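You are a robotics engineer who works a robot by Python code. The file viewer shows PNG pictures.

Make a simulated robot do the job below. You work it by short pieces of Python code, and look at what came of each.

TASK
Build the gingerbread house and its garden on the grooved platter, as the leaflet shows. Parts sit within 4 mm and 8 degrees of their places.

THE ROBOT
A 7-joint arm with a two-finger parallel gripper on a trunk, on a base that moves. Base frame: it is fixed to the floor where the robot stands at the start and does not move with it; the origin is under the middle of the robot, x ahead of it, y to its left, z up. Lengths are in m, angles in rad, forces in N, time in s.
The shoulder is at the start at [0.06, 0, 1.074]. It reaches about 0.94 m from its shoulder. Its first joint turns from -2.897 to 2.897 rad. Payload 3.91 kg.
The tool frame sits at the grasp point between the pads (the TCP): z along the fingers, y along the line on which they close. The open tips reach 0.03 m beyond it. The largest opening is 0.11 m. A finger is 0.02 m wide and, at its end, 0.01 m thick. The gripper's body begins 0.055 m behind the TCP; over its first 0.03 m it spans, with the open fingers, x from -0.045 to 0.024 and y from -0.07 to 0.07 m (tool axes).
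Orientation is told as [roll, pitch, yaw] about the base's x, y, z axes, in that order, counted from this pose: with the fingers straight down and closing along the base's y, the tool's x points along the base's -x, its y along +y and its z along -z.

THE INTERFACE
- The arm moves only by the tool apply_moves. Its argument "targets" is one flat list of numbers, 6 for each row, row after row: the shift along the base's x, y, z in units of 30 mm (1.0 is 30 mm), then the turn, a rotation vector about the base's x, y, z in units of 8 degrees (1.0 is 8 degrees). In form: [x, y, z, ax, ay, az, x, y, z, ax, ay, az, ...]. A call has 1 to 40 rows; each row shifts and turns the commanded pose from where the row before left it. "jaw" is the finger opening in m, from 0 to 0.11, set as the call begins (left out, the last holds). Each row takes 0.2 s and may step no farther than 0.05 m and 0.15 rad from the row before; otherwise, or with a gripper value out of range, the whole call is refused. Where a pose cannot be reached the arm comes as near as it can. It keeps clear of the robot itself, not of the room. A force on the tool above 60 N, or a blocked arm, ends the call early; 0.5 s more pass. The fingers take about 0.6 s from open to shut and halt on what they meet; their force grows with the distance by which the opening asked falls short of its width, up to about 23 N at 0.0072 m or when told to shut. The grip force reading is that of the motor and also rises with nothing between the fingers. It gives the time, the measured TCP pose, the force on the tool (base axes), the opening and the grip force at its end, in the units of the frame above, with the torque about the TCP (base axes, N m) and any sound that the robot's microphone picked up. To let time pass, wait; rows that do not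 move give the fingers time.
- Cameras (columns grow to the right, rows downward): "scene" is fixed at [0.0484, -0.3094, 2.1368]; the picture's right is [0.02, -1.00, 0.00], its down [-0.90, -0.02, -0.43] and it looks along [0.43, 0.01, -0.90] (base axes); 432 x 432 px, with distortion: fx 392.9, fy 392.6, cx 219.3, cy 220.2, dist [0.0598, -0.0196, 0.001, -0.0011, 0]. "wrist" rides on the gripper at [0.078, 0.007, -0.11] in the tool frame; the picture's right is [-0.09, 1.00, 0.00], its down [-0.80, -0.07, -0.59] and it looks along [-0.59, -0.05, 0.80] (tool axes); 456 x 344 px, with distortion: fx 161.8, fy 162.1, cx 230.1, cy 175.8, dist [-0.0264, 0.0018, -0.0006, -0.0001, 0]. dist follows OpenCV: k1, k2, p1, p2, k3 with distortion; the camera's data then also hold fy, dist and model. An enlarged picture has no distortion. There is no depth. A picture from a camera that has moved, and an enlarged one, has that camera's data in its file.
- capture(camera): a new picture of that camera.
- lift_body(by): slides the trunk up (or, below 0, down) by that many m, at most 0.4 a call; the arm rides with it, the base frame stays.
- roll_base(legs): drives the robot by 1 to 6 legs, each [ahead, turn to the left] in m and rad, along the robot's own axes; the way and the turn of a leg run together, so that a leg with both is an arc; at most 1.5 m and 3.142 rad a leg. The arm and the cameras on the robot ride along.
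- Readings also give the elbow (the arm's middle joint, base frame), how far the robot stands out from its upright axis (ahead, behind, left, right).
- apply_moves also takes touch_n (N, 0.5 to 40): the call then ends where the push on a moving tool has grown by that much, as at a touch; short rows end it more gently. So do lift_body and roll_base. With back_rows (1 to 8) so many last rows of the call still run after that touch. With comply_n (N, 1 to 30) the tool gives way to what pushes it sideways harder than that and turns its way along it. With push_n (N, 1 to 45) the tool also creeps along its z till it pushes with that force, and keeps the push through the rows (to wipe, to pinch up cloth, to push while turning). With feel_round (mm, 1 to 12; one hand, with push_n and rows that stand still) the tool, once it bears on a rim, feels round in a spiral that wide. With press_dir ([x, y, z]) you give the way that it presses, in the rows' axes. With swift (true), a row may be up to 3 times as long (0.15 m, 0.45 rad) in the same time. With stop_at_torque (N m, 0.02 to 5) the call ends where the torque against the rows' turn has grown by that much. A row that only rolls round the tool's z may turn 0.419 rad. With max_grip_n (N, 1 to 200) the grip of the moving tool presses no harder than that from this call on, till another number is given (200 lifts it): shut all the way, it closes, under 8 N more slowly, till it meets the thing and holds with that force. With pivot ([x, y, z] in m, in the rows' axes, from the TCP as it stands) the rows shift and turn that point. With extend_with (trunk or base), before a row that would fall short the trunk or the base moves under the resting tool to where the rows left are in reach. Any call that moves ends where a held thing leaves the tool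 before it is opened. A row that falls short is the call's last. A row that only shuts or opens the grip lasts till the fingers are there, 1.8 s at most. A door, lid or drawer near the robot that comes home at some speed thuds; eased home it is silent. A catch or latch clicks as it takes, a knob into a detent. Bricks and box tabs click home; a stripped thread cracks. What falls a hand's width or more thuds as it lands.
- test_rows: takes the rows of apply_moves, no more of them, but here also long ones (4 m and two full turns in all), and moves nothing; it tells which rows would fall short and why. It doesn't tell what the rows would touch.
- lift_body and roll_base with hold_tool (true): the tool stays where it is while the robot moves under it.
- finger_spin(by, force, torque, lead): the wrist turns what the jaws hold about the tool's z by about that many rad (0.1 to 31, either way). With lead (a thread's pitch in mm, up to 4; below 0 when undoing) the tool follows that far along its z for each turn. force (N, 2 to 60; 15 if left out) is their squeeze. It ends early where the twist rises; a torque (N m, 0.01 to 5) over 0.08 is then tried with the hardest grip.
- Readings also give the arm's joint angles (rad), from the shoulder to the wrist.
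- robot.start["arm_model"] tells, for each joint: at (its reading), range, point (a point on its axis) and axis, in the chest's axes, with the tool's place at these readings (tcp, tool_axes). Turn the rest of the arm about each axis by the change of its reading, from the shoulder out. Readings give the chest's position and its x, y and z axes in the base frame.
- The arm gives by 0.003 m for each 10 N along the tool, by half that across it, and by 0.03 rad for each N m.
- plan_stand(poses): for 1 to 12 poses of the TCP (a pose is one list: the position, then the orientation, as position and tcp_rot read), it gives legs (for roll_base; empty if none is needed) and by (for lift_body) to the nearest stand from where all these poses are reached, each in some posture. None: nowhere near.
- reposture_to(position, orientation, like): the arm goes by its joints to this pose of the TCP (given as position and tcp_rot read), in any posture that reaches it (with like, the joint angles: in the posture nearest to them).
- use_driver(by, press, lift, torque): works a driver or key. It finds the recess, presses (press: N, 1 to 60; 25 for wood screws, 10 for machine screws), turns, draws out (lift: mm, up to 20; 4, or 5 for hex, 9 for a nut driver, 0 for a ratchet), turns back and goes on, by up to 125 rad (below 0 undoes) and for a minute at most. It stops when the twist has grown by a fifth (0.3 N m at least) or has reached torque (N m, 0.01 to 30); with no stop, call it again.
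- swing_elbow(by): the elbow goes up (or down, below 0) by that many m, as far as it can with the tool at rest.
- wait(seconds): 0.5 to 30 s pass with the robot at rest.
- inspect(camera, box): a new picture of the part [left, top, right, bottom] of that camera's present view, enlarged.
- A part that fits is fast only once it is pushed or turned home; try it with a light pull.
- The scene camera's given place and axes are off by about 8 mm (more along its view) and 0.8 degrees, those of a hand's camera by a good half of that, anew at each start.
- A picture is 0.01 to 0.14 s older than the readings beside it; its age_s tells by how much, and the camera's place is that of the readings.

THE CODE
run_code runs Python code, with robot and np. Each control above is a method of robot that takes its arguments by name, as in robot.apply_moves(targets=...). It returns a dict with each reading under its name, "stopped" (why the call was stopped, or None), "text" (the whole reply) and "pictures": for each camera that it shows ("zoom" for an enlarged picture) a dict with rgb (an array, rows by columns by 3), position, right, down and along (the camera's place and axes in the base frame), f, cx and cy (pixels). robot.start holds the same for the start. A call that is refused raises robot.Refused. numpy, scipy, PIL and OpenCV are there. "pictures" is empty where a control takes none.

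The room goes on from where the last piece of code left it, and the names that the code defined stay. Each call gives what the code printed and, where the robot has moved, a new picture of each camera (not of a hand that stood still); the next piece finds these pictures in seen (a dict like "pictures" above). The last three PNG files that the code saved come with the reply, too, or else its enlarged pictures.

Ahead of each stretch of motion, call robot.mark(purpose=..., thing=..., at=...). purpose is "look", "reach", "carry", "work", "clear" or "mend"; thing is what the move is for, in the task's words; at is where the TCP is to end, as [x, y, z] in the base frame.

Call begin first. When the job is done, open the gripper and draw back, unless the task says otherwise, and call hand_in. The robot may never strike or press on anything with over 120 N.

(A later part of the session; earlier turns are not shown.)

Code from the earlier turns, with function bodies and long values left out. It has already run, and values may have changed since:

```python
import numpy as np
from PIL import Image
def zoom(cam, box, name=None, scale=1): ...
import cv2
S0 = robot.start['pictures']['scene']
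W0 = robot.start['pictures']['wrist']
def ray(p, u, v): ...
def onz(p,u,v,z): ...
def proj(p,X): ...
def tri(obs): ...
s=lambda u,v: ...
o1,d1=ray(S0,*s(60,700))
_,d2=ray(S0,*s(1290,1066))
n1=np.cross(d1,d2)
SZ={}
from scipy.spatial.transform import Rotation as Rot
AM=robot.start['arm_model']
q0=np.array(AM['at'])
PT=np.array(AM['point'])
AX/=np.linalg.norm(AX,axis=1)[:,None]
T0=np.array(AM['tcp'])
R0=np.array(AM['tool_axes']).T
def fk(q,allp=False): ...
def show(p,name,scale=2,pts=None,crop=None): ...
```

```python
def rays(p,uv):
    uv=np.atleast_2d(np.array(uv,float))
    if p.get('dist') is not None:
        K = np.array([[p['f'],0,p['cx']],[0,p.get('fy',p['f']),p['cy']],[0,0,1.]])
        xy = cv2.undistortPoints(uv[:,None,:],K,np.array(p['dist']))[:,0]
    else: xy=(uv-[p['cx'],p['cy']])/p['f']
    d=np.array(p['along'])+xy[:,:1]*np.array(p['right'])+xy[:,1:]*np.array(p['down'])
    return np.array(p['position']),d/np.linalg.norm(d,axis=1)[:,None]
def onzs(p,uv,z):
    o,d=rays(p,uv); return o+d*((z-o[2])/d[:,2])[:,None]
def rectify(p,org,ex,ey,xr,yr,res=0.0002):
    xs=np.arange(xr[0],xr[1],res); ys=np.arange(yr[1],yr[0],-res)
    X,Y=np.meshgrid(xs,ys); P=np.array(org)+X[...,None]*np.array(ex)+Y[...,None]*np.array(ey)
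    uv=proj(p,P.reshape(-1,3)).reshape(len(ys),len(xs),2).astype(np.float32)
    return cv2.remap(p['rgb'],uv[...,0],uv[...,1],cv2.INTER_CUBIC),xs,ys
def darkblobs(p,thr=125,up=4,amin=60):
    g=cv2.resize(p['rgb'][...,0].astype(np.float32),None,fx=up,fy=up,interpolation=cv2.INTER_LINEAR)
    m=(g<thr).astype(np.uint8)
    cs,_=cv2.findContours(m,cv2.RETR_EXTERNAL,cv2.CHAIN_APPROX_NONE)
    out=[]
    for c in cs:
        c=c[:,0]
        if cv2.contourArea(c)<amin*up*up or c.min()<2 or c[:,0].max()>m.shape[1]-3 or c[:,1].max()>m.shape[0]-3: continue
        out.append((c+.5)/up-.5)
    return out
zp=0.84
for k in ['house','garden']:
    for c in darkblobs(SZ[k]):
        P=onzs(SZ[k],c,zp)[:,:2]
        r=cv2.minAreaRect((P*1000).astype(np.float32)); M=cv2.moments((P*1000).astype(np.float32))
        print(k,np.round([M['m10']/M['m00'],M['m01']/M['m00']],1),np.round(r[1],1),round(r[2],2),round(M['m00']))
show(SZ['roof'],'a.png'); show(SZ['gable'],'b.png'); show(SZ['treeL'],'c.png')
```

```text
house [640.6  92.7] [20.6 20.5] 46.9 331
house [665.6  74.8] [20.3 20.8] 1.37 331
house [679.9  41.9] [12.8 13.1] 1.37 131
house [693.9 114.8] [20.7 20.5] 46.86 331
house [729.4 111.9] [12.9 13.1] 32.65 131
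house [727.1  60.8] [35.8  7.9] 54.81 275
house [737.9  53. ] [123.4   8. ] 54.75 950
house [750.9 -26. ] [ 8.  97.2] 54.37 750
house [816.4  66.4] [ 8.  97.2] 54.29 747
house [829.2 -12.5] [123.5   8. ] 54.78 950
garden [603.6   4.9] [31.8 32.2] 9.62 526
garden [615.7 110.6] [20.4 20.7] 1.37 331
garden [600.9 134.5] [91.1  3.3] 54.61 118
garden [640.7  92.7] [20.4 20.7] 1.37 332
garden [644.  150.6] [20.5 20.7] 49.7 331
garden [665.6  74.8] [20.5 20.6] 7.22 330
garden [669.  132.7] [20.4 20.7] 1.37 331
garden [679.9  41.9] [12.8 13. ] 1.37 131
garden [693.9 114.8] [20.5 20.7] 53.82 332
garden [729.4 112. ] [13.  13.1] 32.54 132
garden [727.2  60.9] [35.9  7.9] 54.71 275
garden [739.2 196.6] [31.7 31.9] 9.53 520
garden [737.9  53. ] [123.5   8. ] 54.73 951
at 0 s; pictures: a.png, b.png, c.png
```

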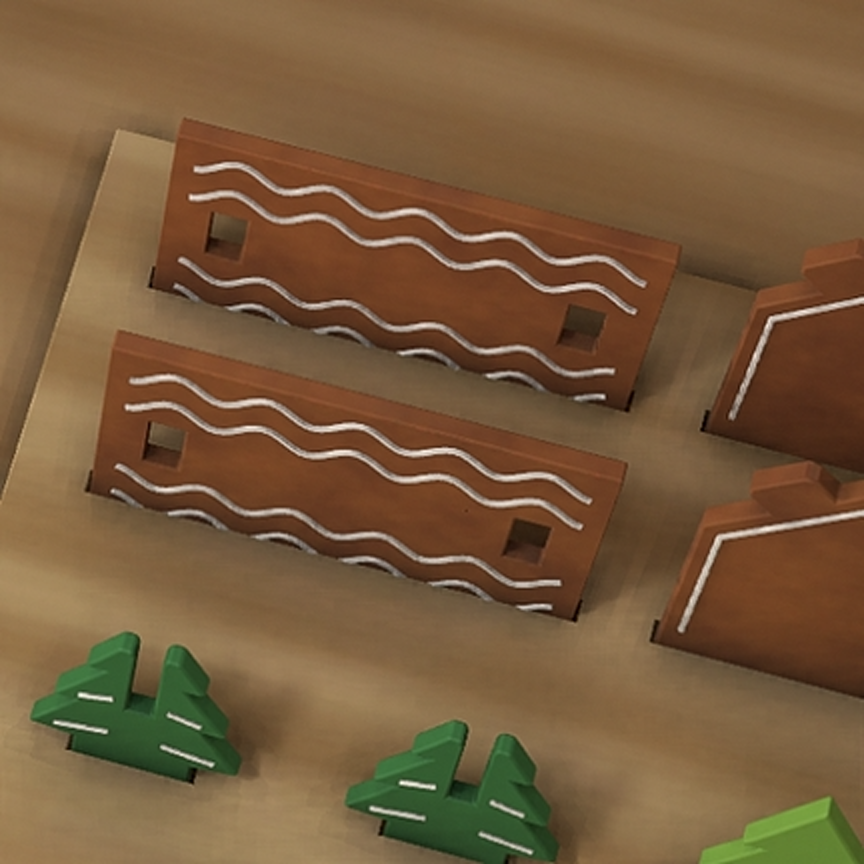

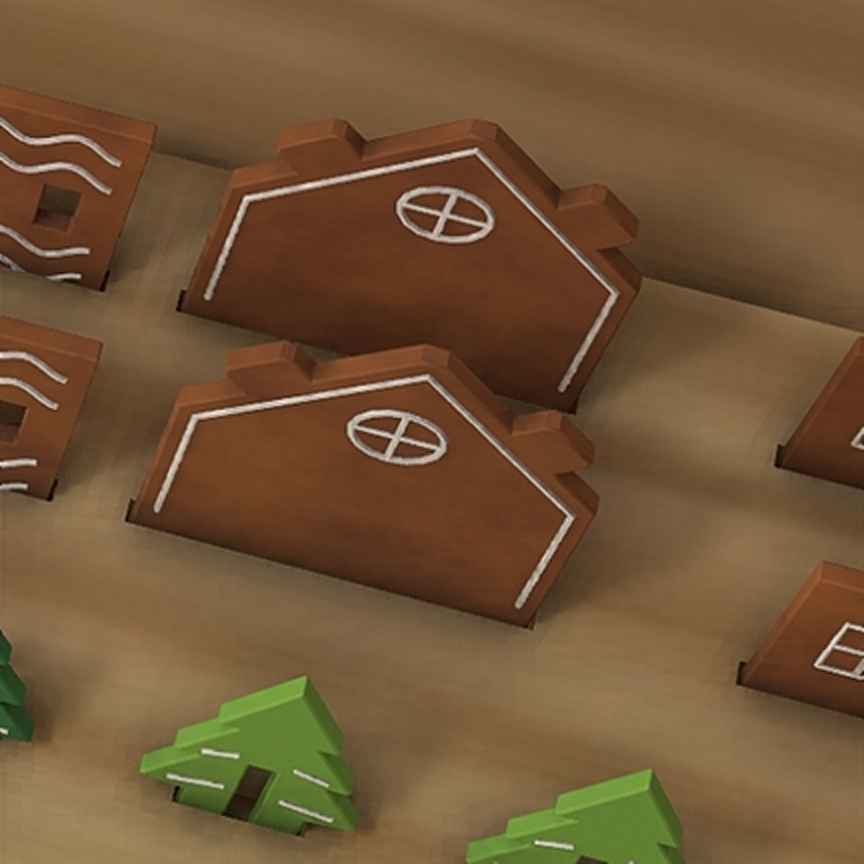

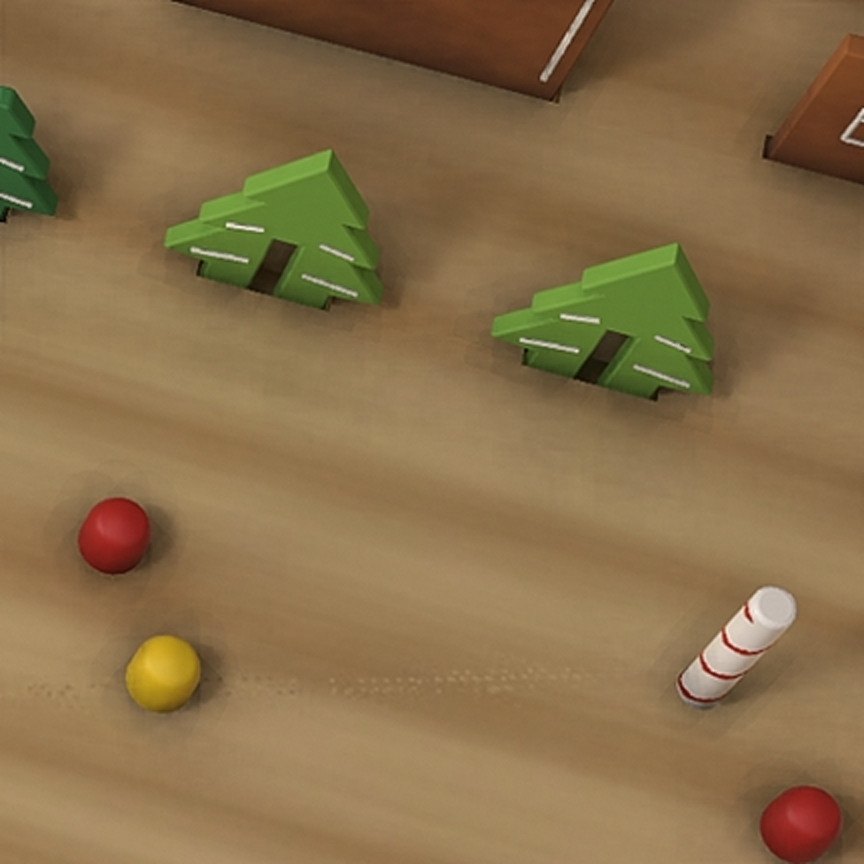

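```python
h=lambda u,v,s=2:((u+.5)/s-.5,(v+.5)/s-.5)
slots={'roofF':('roof',(149,287),(628,411)),'roofN':('roof',(86,491),(576,621)),'gabF':('gable',(177,309),(576,413)),'gabN':('gable',(125,520),(532,629)),
'D1':('roof',(66,748),(193,783)),'L1':('treeL',(196,275),(328,310)),'L2':('treeL',(523,365),(656,401)),
'wallF':('wall',(220,238),(546,323)),'wallN':('wall',(182,458),(515,546)),'door':('wall',(312,766),(442,801))}
SL={}
for k,(im,a,b) in slots.items():
    A=onz(SZ[im],*h(*a),.84); B=onz(SZ[im],*h(*b),.84); SL[k]=(A,B)
    print(k,(A+B)/2,round(np.linalg.norm(A-B),4),round(np.degrees(np.arctan2(*(A-B)[[1,0]])),2))
th=np.radians(74.1); U=np.array([np.cos(th),np.sin(th),0]); N=np.array([np.sin(th),-np.cos(th),0]); Z=np.array([0,0,1.])
for k,(A,B) in SL.items(): print(k,round((A+B)@N/2,4),round((A+B)@U/2,4))
def grid(im,xs,ys,step=0.01):
    im=im.copy()
    for x in np.arange(np.ceil(xs[0]/step),xs[-1]/step):
        c=int(round((x*step-xs[0])/(xs[1]-xs[0]))); im[::4,c:c+1]=(0,255,255) if x else (255,255,0)
    for y in np.arange(np.ceil(ys[-1]/step),ys[0]/step):
        r=int(round((y*step-ys[0])/(ys[1]-ys[0]))); im[r:r+1,::4]=(0,255,255) if y else (255,255,0)
    return im
def flat(k,im,xr,yr):
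    A,B=SL[k]; return grid(*rectify(SZ[im],(A+B)/2+N*0.0005,-U,Z,xr,yr))
Image.fromarray(flat('gabN','gable',(-.085,.085),(-.01,.13))).save('a.png')
Image.fromarray(flat('roofN','roof',(-.085,.085),(-.01,.11))).save('b.png')
Image.fromarray(np.vstack([np.hstack([flat('D1','roof',(-.04,.04),(-.01,.09)),flat('L1','treeL',(-.04,.04),(-.01,.09)),flat('door','wall',(-.04,.04),(-.01,.09))])[:,:1200],flat('wallN','wall',(-.12,.125),(-.01,.08))[:,:1200]])).save('c.png')
```

```text
roofF [ 0.7712 -0.5059  0.84  ] 0.1542 74.63
roofN [ 0.6981 -0.4854  0.84  ] 0.1547 74.6
gabF [ 0.7283 -0.6628  0.84  ] 0.1249 74.52
gabN [ 0.655  -0.6421  0.84  ] 0.1249 74.45
D1 [ 0.6261 -0.4229  0.84  ] 0.0395 74.41
L1 [ 0.5744 -0.6093  0.84  ] 0.0395 75.04
L2 [ 0.5482 -0.7029  0.84  ] 0.0391 74.71
wallF [ 0.6819 -0.8296  0.84  ] 0.0986 74.51
wallN [ 0.6085 -0.8095  0.84  ] 0.0986 74.67
door [ 0.5201 -0.8062  0.84  ] 0.0374 74.8
roofF 0.8803 -0.2752
roofN 0.8044 -0.2756
gabF 0.882 -0.4379
gabN 0.8059 -0.4381
D1 0.718 -0.2352
L1 0.7193 -0.4286
L2 0.7198 -0.5259
wallF 0.883 -0.611
wallN 0.8069 -0.6118
door 0.721 -0.6329
at 0 s; pictures: a.png, b.png, c.png
```

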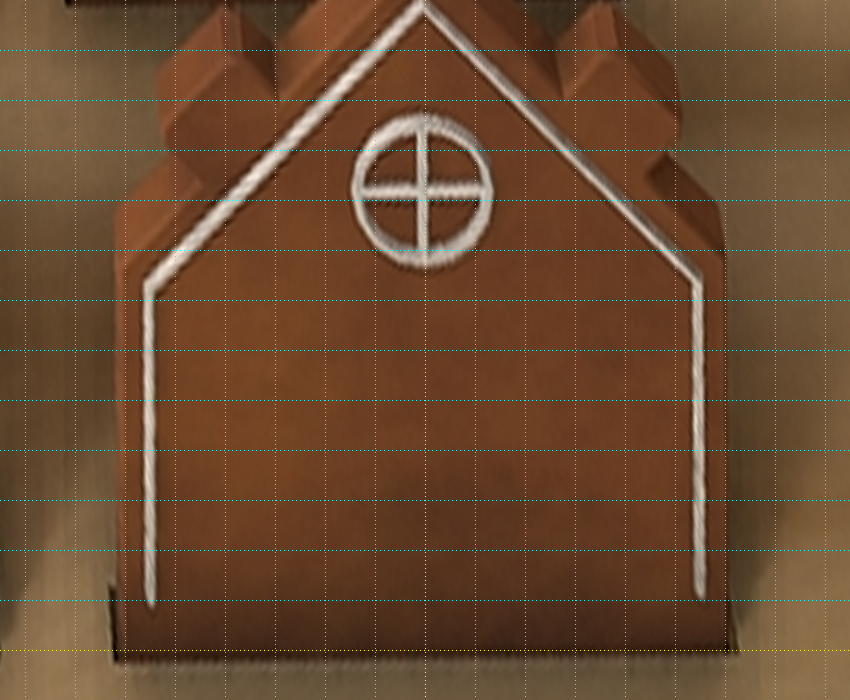

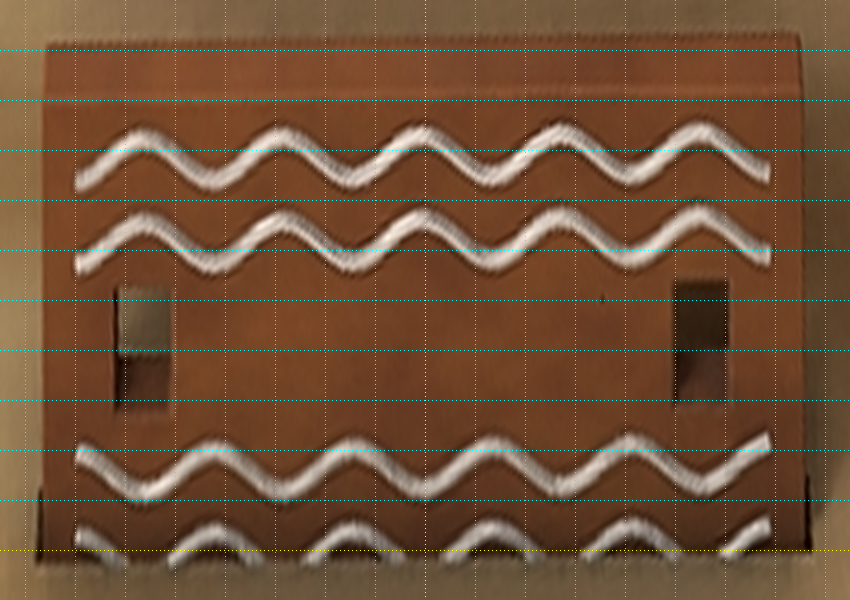

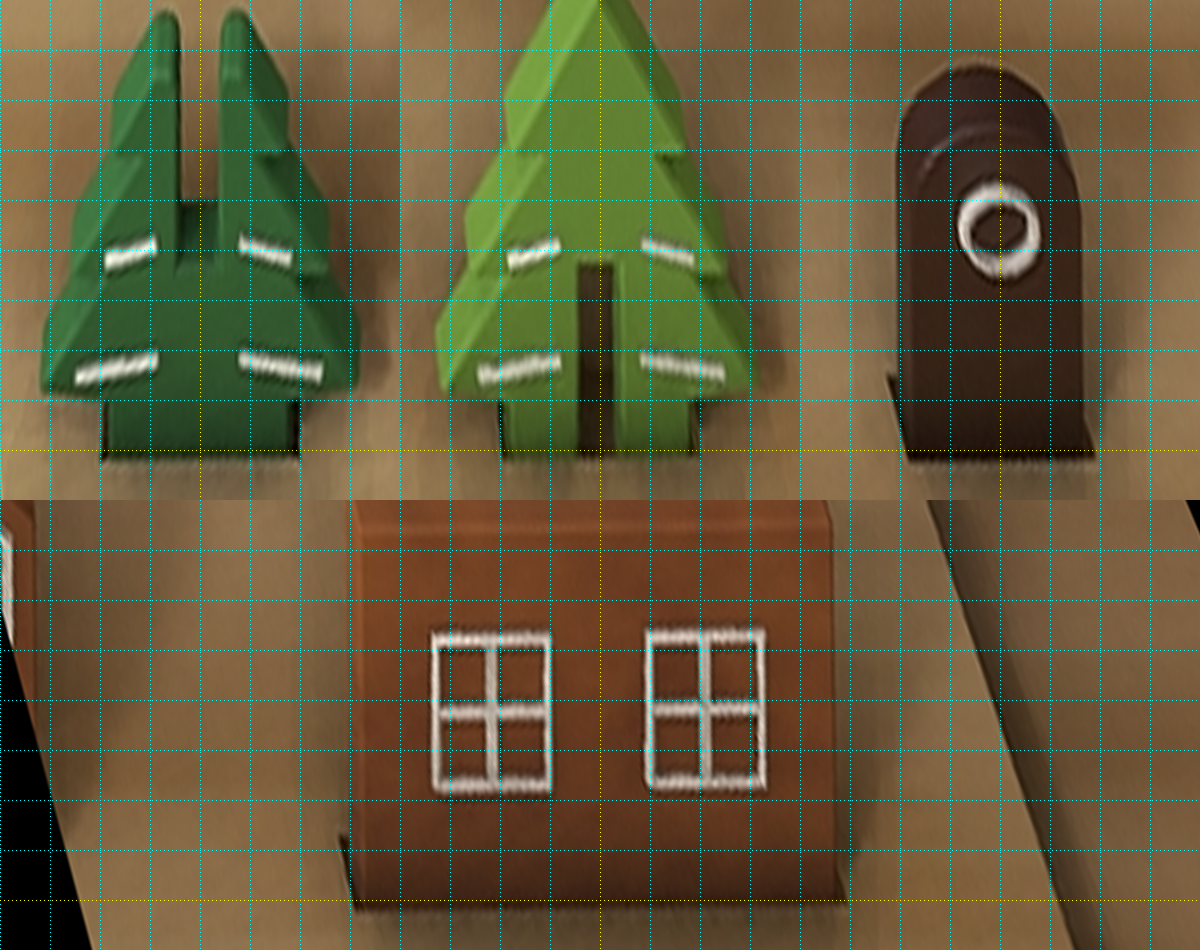

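```python
th=np.radians(74.55); U=np.array([np.cos(th),np.sin(th),0]); N=np.array([np.sin(th),-np.cos(th),0])
nu=lambda P:np.round([P@N,P@U,P[2]],4)
for uv in [(713,419),(289,351)]: print('wrist',nu(onz(W0,*s(*uv),0)))
for uv in [(708,1016),(150,842)]: print('scene',nu(onz(S0,*s(*uv),0)))
WZ0=zoom('wrist',[215,85,345,175],'a.png',2)
z=zoom('scene',[170,280,290,400],'b.png',2); SZ['foot']=z
WZ1=zoom('wrist',[120,110,200,215],'c.png',2)
print(WZ0['rgb'].shape,WZ0['f'],WZ1['rgb'].shape,WZ1['f'])
```

```text
wrist [ 0.4775 -0.2633  0.    ]
wrist [ 0.4867 -1.3472  0.    ]
scene [ 0.4652 -0.2735  0.    ]
scene [0.4713 0.8001 0.    ]
(347, 456, 3) 556.8 (347, 456, 3) 527.5
at 0 s; pictures: a.png, b.png, c.png
```

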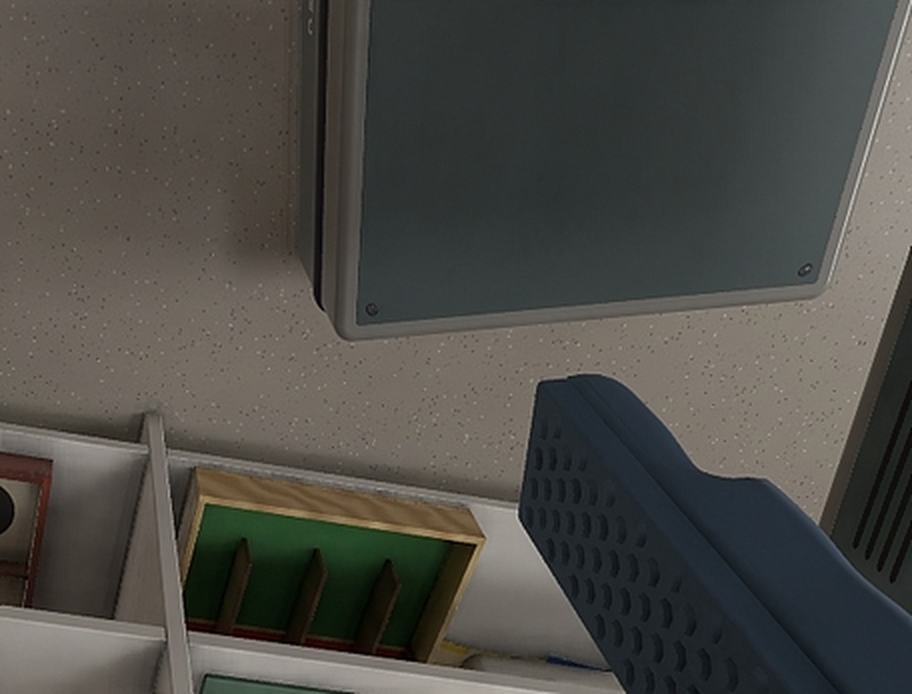

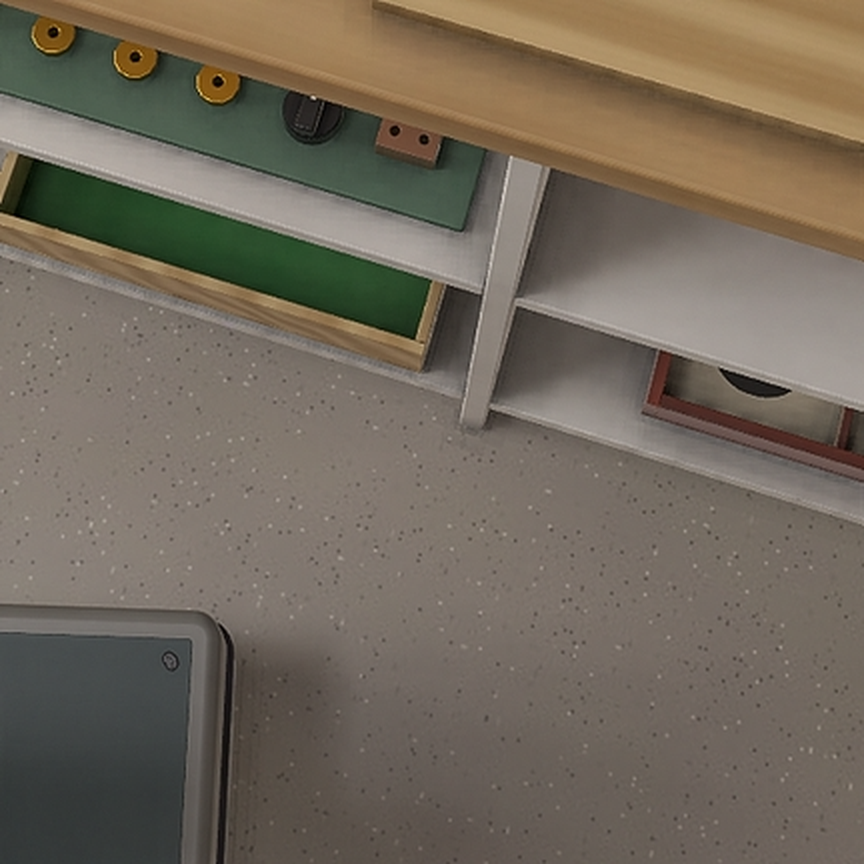

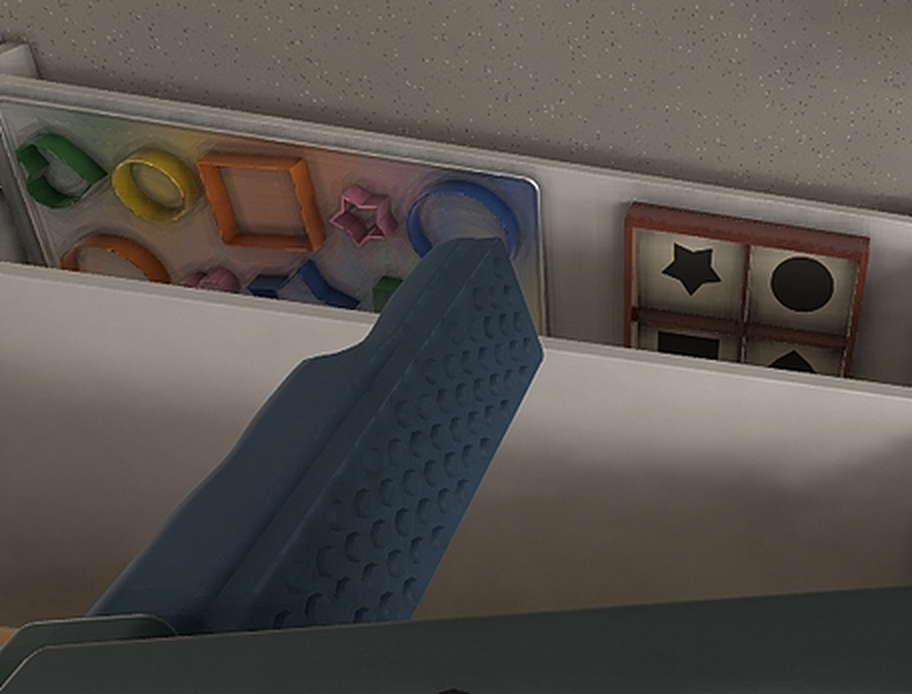

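```python
from scipy.spatial.transform import Slerp
RD=np.diag([-1.,1,-1])
def Rrpy(r): return Rot.from_euler('xyz',r).as_matrix()@RD
def rpy(R): return Rot.from_matrix(R@RD).as_euler('xyz')
def Rz(a): return Rot.from_rotvec([0,0,a]).as_matrix()
def Rax(ax,a): return Rot.from_rotvec(np.array(ax)/np.linalg.norm(ax)*a).as_matrix()
def Ryaw(a): return Rz(a)@RD
def rv(R): return Rot.from_matrix(R).as_rotvec()
ST=dict(p=np.array([-0.0707,-0.4010,1.1139]),R=Ryaw(0),last=robot.start)
LOG=[]
def rows_from(poses,p,R):
    out=[]
    for P,Q in poses:
        out+=list((P-p)/0.03)+list(rv(Q@R.T)/np.radians(8)); p,R=P,Q
    return [float(x) for x in out]
def path(wps,v=0.046,w=0.14,blend=0.03,ease=(2,3),p=None,R=None):
    p=ST['p'] if p is None else p; R=ST['R'] if R is None else R
    Ps=[p]+[np.array(a,float) for a,b in wps]; Rs=[R]+[b for a,b in wps]
    cost=[max(np.linalg.norm(Ps[i+1]-Ps[i])/v,np.linalg.norm(rv(Rs[i+1]@Rs[i].T))/w,1e-6) for i in range(len(wps))]
    cs=np.r_[0,np.cumsum(cost)]; sl=Slerp(cs,Rot.from_matrix(np.array(Rs))); Ps=np.array(Ps); tot=cs[-1]
    lin=lambda t:np.array([np.interp(t,cs,Ps[:,k]) for k in range(3)]).T
    n=1
    while True:
        sp=np.array([min(1,(i+1)/(ease[0]+1),(n-i)/(ease[1]+1)) for i in range(n)])
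        if sp.sum()>=tot: break
        n+=1
    ts=np.minimum(np.cumsum(sp)/sp.sum()*tot,tot); out=[]
    for t in ts:
        b=min(blend/v,t,tot-t)
        P=lin(t+np.linspace(-b,b,9)).mean(0) if b>1e-6 else lin(t)
        out.append((P,sl(t).as_matrix()))
    return out
def report(r,short=False):
    ST['last']=r; pm=np.array(r['position']); Rm=Rrpy(r['tcp_rot'])
    LOG.append((ST['p'].copy(),ST['R'].copy(),r))
    print('t',r['time_s'],'stop:',r['stopped'],'| pos',pm,'err mm',np.round((pm-ST['p'])*1000,1),'rot err mrad',np.round(rv(Rm@ST['R'].T)*1000,0),'F',r['contact_force'],'T',r['wrist_torque'],'w',r['width'],r['finger_force'])
    extra=[l for l in r['text'].split('\n') if not any(l.startswith(k) for k in ['time_s','position','tcp_rot','contact_force','wrist_torque','width','finger_force','elbow','trunk travel','robot x','stands out','chest axes'])]
    if not short: print('   ',' | '.join(extra))
def resync(r):
    ST['p']=np.array(r['position']); ST['R']=Rrpy(r['tcp_rot'])
def run(poses,**kw):
    r=None
    for i in range(0,len(poses),40):
        ch=poses[i:i+40]
        r=robot.apply_moves(targets=rows_from(ch,ST['p'],ST['R']),**kw)
        ST['p'],ST['R']=ch[-1][0].copy(),ch[-1][1].copy()
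        report(r)
        if r['stopped']: resync(r); break
    return r
def go(wps,pk={},**kw): return run(path(wps,**pk),**kw)
def test(poses):
    r=robot.test_rows(targets=rows_from(poses[:40],ST['p'],ST['R'])); print(r['text']); return r
tgt=np.array([0.52,-0.25,1.15])
ps=path([(np.array([0.25,-0.37,1.135]),Ryaw(0.4)),(tgt,Ryaw(0.8))],blend=0.1)
print(len(ps)); test(ps)
robot.mark(purpose='reach',thing='gable wall',at=list(tgt))
r=run(ps)
```

```text
16
every row is in reach
t 3.7 stop: None | pos [ 0.52   -0.2492  1.1496] err mm [ 0.   0.8 -0.4] rot err mrad [ 4. -1. -3.] F [-1.0, -0.4, 0.7] T [-0.01, -0.01, 0.02] w 0.1097 0.1
    joint angles: [0.429, 0.38, -0.094, 1.466, 0.04, 1.299, -1.326] | joints allow a turn about the tool's z of: [5.061, -1.745] | chest position: [0.0006, -0.0011, 1.0742]
at 4 s; pictures: scene, wrist
```

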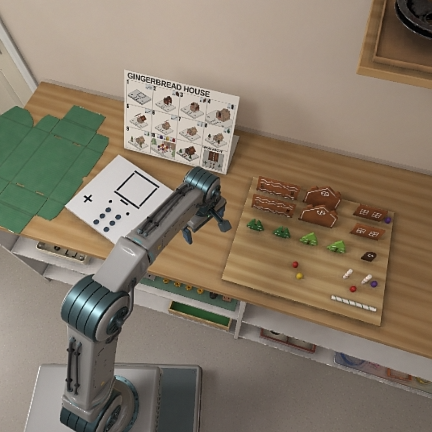

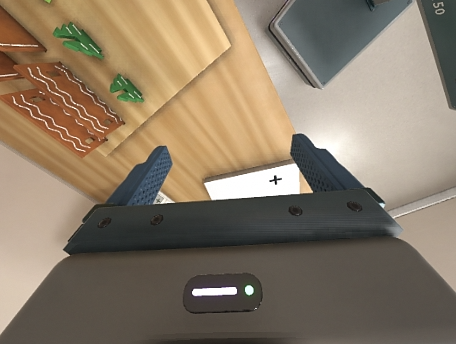

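```python
V1={}
V1['full']=seen['wrist']
V1['plat']=zoom('wrist',[200,140,300,215],'a.png',2)
V1['board']=zoom('wrist',[160,0,280,90],'b.png',2)
V1['roof']=zoom('wrist',[0,40,160,160],'c.png',2)
print({k:(v if k!='rgb' else v.shape) for k,v in V1['roof'].items()})
print({k:(v if k!='rgb' else v.shape) for k,v in V1['full'].items()})
print(ST['last']['pictures'].keys())
```

```text
{'position': array([ 0.4616, -0.3004,  1.2598]), 'right': array([-0.6504,  0.7596,  0.0026]), 'down': array([0.6104, 0.5206, 0.597 ]), 'along': array([ 0.4521,  0.3898, -0.8023]), 'f': 421.2, 'cx': 639.3, 'cy': 381.9, 'age_s': 0.106, 'rgb': (347, 456, 3)}
{'position': array([ 0.4616, -0.3004,  1.2598]), 'right': array([-0.6504,  0.7596,  0.0026]), 'down': array([0.6104, 0.5206, 0.597 ]), 'along': array([ 0.4521,  0.3898, -0.8023]), 'f': 161.8, 'cx': 230.1, 'cy': 175.8, 'fy': 162.1, 'dist': array([-0.0264,  0.0018, -0.0006, -0.0001,  0.    ]), 'model': 'radial', 'age_s': 0.106, 'rgb': (344, 456, 3)}
dict_keys([])
at 4 s; pictures: a.png, b.png, c.png
```

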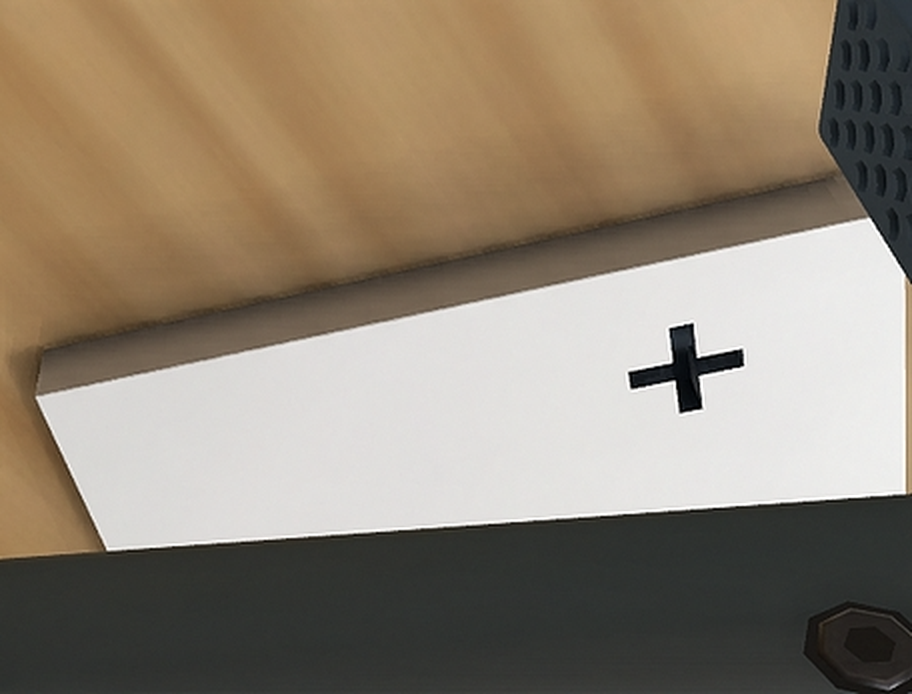

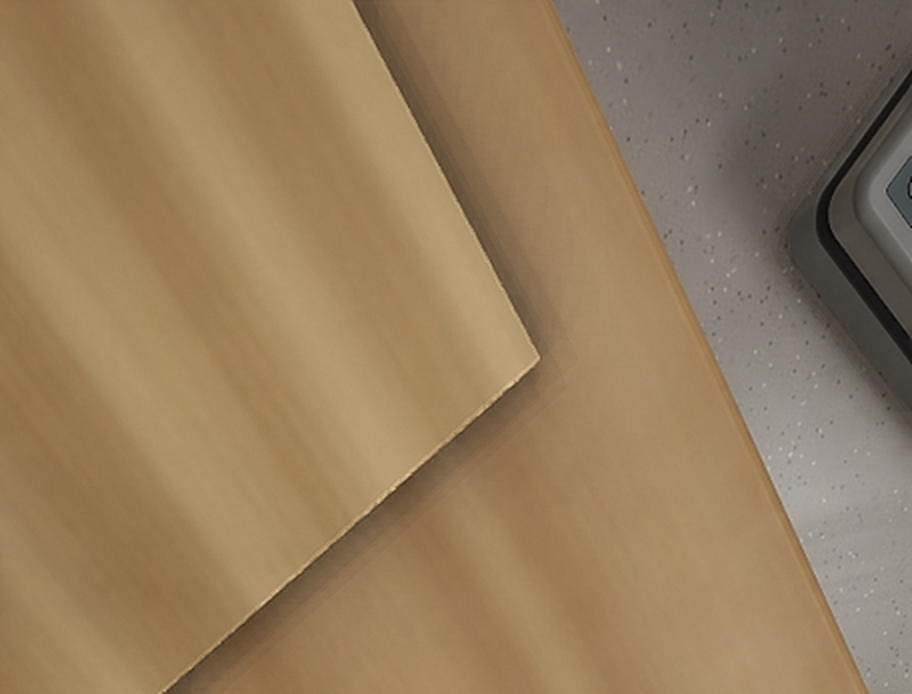

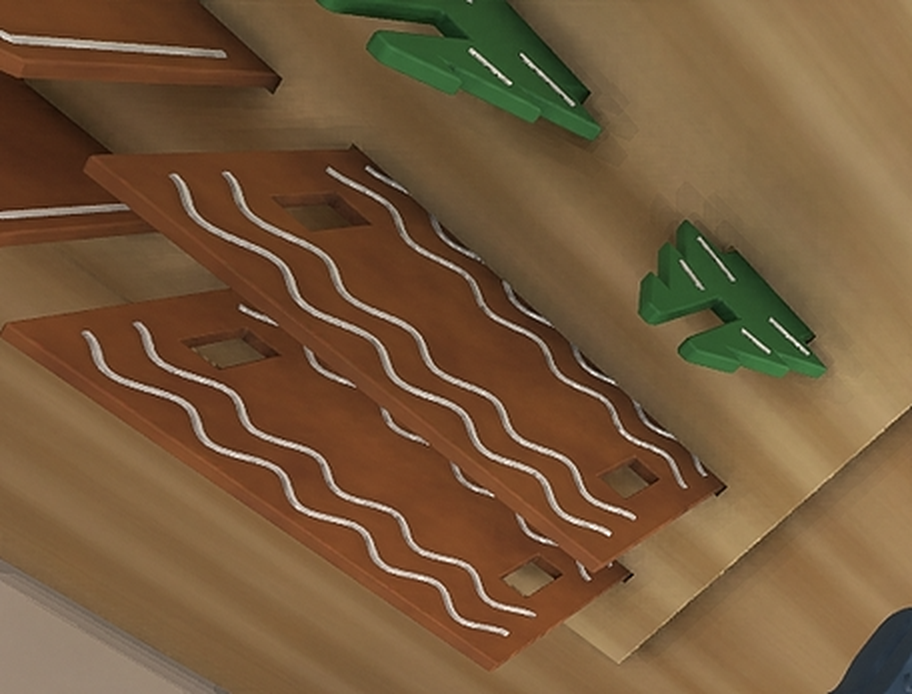

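```python
SZ['hand1']=zoom('scene',[170,175,242,247],'a.png',2)
z=zoom('scene',[196,124,232,176],'b.png',2)
show(SZ['platF'],'c.png')
```

```text
at 4 s; pictures: a.png, b.png, c.png
```

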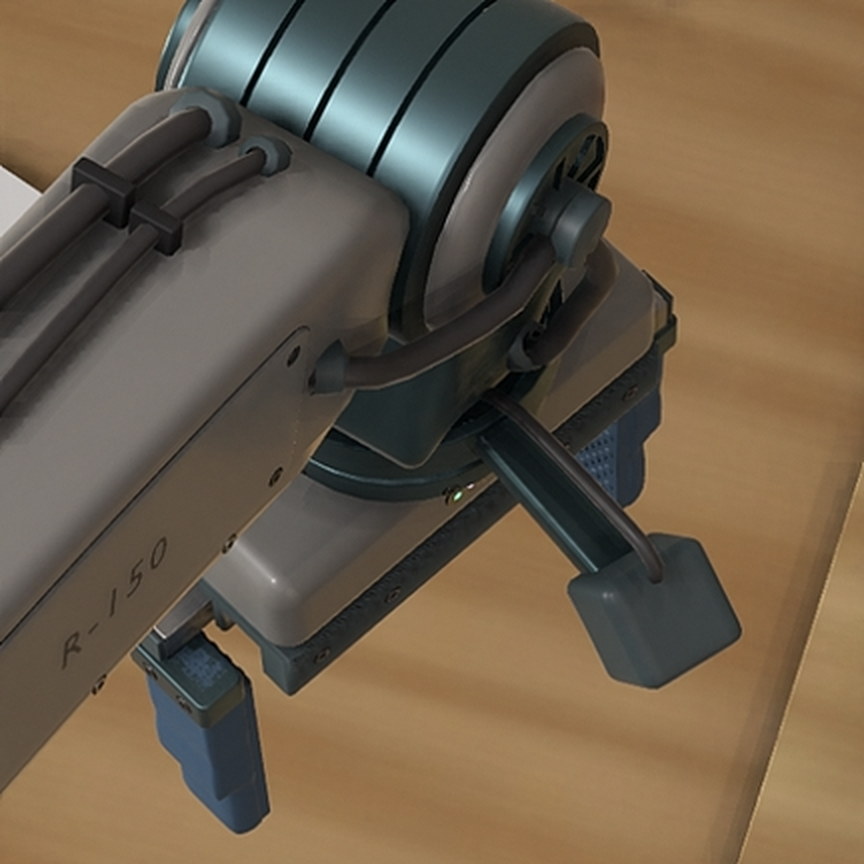

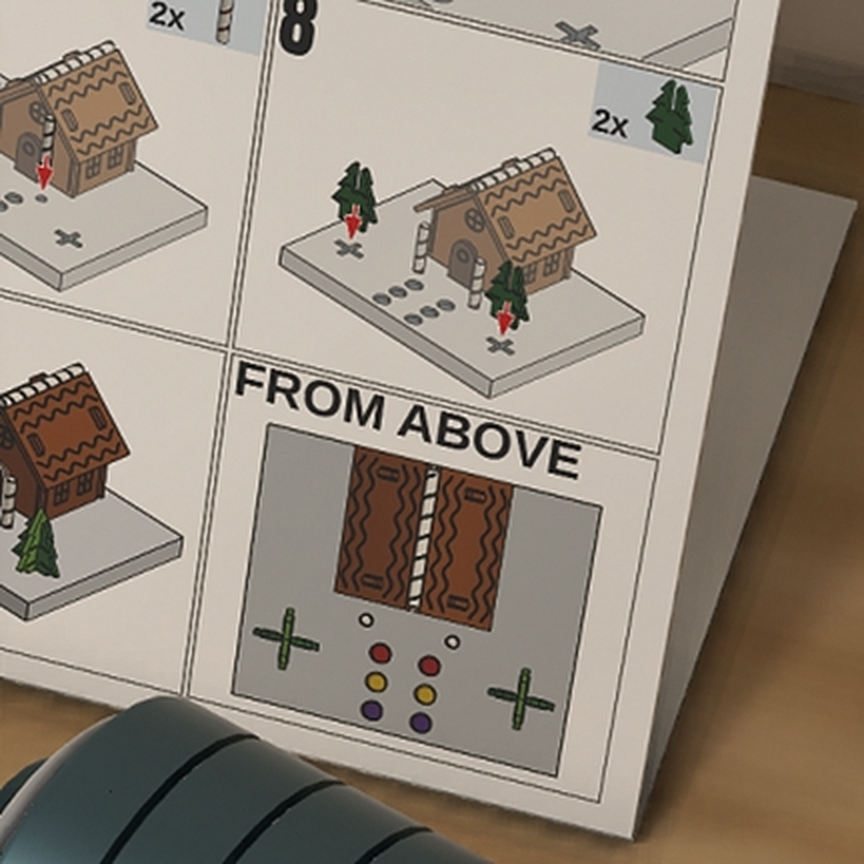

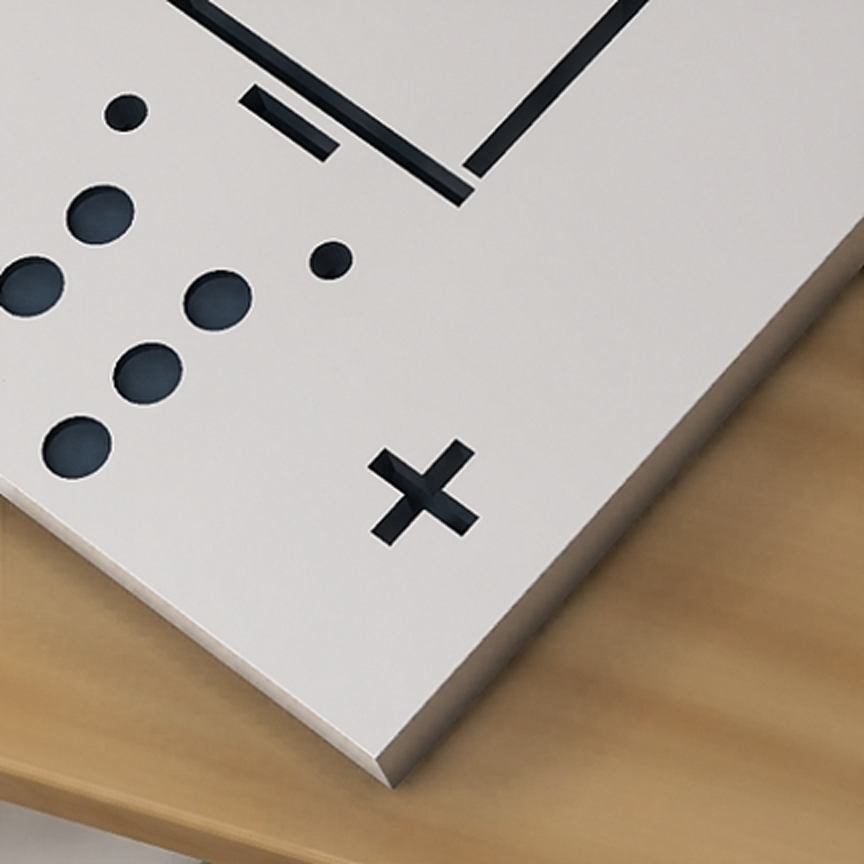

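```python
pairs={'cross':(('platF',423.5,492),('plat',686,367.5)),
'boardFL':(('bFL',116,645),('board',540,357)),
'boardBL':(('roof',116,129),('roof',621,663)),
'roofN_FL':(('roof',86,491),('roof',726,488)),
'roofN_FR':(('roof',576,621),('roof',355,144)),
'wave1L':(('roof',130,381),('roof',609,533)),
'wave1R':(('roof',591,502),('roof',174,176)),
'waveFL':(('roof',195,169),('roof',507,633)),
'waveFR':(('roof',645,285),('roof',86,333))}
for k,(a,b) in pairs.items():
    X,e=tri([ray(SZ[a[0]],*h(*a[1:])),ray(V1[b[0]],*h(*b[1:]))]); print(k,X,nu(X),np.round(e[0]*1000,1))
for z in [.81,.82,.83]:
    print(nu(onz(V1['board'],*h(553,0),z)),nu(onz(V1['board'],*h(868,693),z)))
show(SZ['platR'],'a.png')
```

```text
cross [ 0.594  -0.0031  0.8767] [0.5734 0.1552 0.8767] 5.8
boardFL [ 0.4443 -0.3094  0.8296] [ 0.5107 -0.1799  0.8296] 1.5
boardBL [ 0.8081 -0.4104  0.9134] [ 0.8882 -0.1803  0.9134] 6.1
roofN_FL [ 0.6859 -0.4001  0.9179] [ 0.7677 -0.203   0.9179] 8.2
roofN_FR [ 0.6685 -0.5512  0.8808] [ 0.7912 -0.3532  0.8808] 9.8
wave1L [ 0.6878 -0.4081  0.9788] [ 0.7716 -0.2101  0.9788] 7.1
wave1R [ 0.6694 -0.5419  0.9553] [ 0.7895 -0.344   0.9553] 9.7
waveFL [ 0.7579 -0.4276  0.9755] [ 0.8444 -0.2102  0.9755] 6.6
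waveFR [ 0.7365 -0.5586  0.9602] [ 0.8587 -0.3423  0.9602] 9.5
[ 0.4679 -0.2396  0.81  ] [ 0.4672 -0.0458  0.81  ]
[ 0.4692 -0.238   0.82  ] [ 0.4685 -0.0485  0.82  ]
[ 0.4705 -0.2364  0.83  ] [ 0.4698 -0.0512  0.83  ]
at 4 s; pictures: a.png
```

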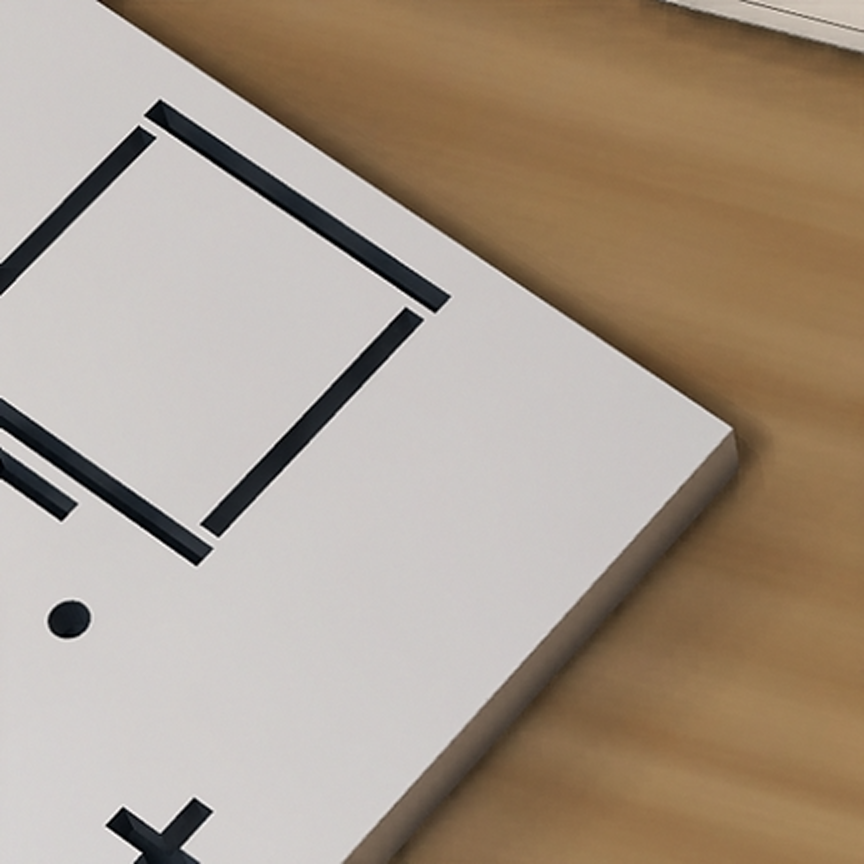

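```python
def Rcam(p):
    M=np.stack([p['right'],p['down'],p['along']],1); u,_,vt=np.linalg.svd(M); return u@vt
for r,p in [(robot.start,W0),(ST['last'],V1['full'])]:
    Rm=Rrpy(r['tcp_rot']); pm=np.array(r['position'])
    print('reading',Rm.T@(p['position']-pm),rv(Rm.T@Rcam(p)))
    pf,Rf=fk(np.array(r['joint angles'])); pf=pf+np.array(r['chest position'])
    print('fk',pf,Rf.T@(p['position']-pf),rv(Rf.T@Rcam(p)))
print('cmd',ST['R'].T@(V1['full']['position']-ST['p']),rv(ST['R'].T@Rcam(V1['full'])))
print('start',RD.T@(W0['position']-np.array([-0.0707,-0.4010,1.1139])),rv(RD.T@Rcam(W0)))
V1['fL']=zoom('wrist',[125,135,185,200],'a.png',2)
V1['fR']=zoom('wrist',[280,125,350,182],'b.png',2)
print(V1['fL']['f'],V1['fR']['f'])
```

```text
reading [ 0.0761  0.009  -0.1096] [-0.4781 -0.5234  1.5966]
fk [-0.0706 -0.4013  1.1139] [ 0.0775  0.009  -0.1101] [-0.4802 -0.5233  1.5957]
reading [ 0.0771  0.0062 -0.1104] [-0.4821 -0.5265  1.5978]
fk [ 0.5201 -0.2498  1.1501] [ 0.0767  0.0068 -0.1099] [-0.4812 -0.5274  1.5993]
cmd [ 0.0768  0.0068 -0.1098] [-0.4855 -0.5281  1.6008]
start [ 0.0773  0.0089 -0.1101] [-0.4795 -0.5237  1.5977]
855.5 969.9
at 4 s; pictures: a.png, b.png
```

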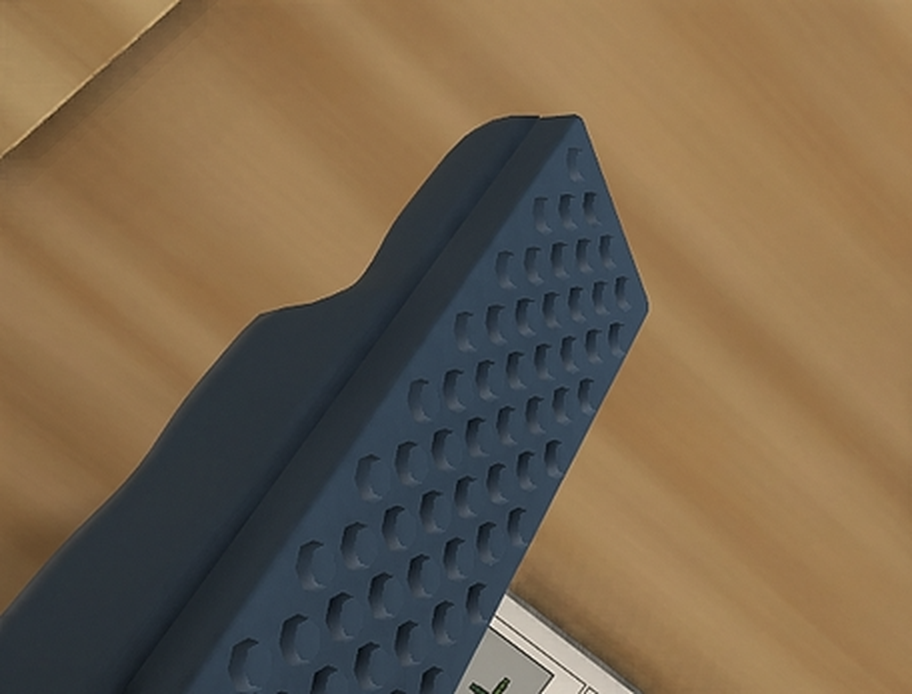

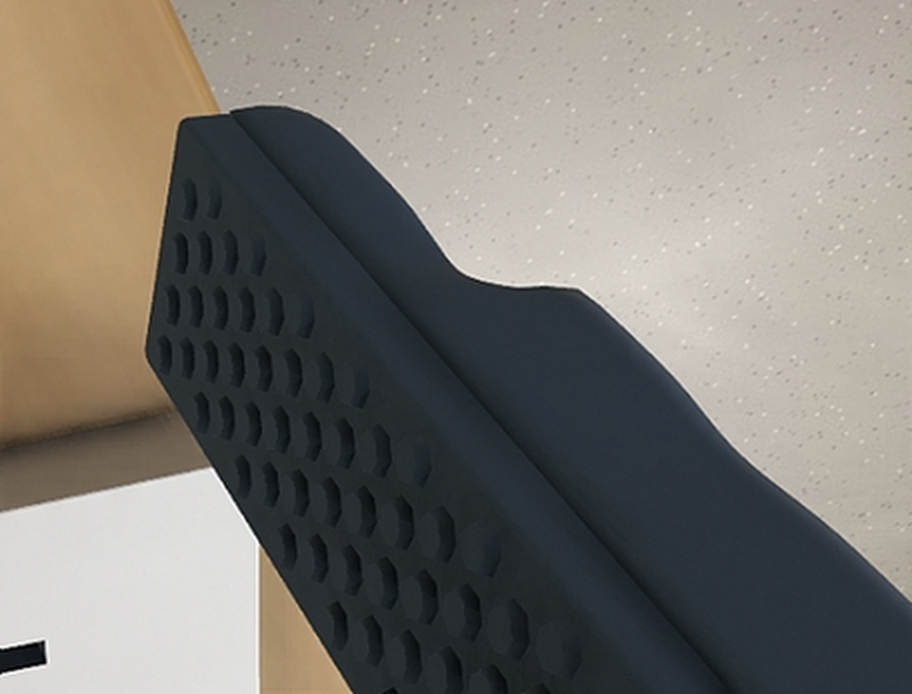

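```python
from scipy.optimize import least_squares
MT=np.array([0.0772,0.0075,-0.110]); MR=Rot.from_rotvec([-0.4807,-0.5254,1.5975]).as_matrix()
def nrm(p,u,v):
    o,d=ray(p,u,v); c=Rcam(p).T@d; return c[:2]/c[2]
def toolray(p,u,v,mt=None,mr=None):
    xy=nrm(p,u,v); d=(MR if mr is None else mr)@np.r_[xy,1]; return (MT if mt is None else mt),d/np.linalg.norm(d)
FING=[(nrm(V1['fL'],*h(582,114)),-1,1,.1097),(nrm(V1['fL'],*h(650,309)),-1,-1,.1097),(nrm(V1['fR'],*h(180,119)),1,1,.1097),(nrm(V1['fR'],*h(144,354)),1,-1,.1097)]
for xy,sy,sx,w in FING:
    d=MR@np.r_[xy,1]; print(sy,sx,MT+d*(sy*w/2-MT[1])/d[1], MT+d*(0.03-MT[2])/d[2])
# long edges of the pads give the direction of tool z
for k,a,b,c,d_ in [('fL',(582,114),(188,690),(650,309),(457,690)),('fR',(180,119),(660,690),(144,354),(355,690))]:
    for A,B in [(a,b),(c,d_)]:
        o,d1=toolray(V1[k],*h(*A)); o,d2=toolray(V1[k],*h(*B)); sy=-1 if k=='fL' else 1
        print(k,o+d1*(sy*.055-o[1])/d1[1],o+d2*(sy*.055-o[1])/d2[1])
```

```text
-1 1 [ 0.0188 -0.0549  0.022 ] [ 0.0152 -0.0586  0.03  ]
-1 -1 [-0.0006 -0.0549  0.0219] [-0.0054 -0.0587  0.03  ]
1 1 [0.021  0.0549 0.0183] [0.0159 0.0592 0.03  ]
1 -1 [0.0025 0.0549 0.0186] [-0.0042  0.0591  0.03  ]
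fL [ 0.0186 -0.055   0.0224] [ 0.0175 -0.055  -0.0447]
fL [-0.0008 -0.055   0.0222] [-0.0018 -0.055  -0.0254]
fR [0.0208 0.055  0.0188] [ 0.0216  0.055  -0.0458]
fR [0.0022 0.055  0.019 ] [ 0.0026  0.055  -0.0219]
at 4 s; pictures: none, as the robot has not moved
```

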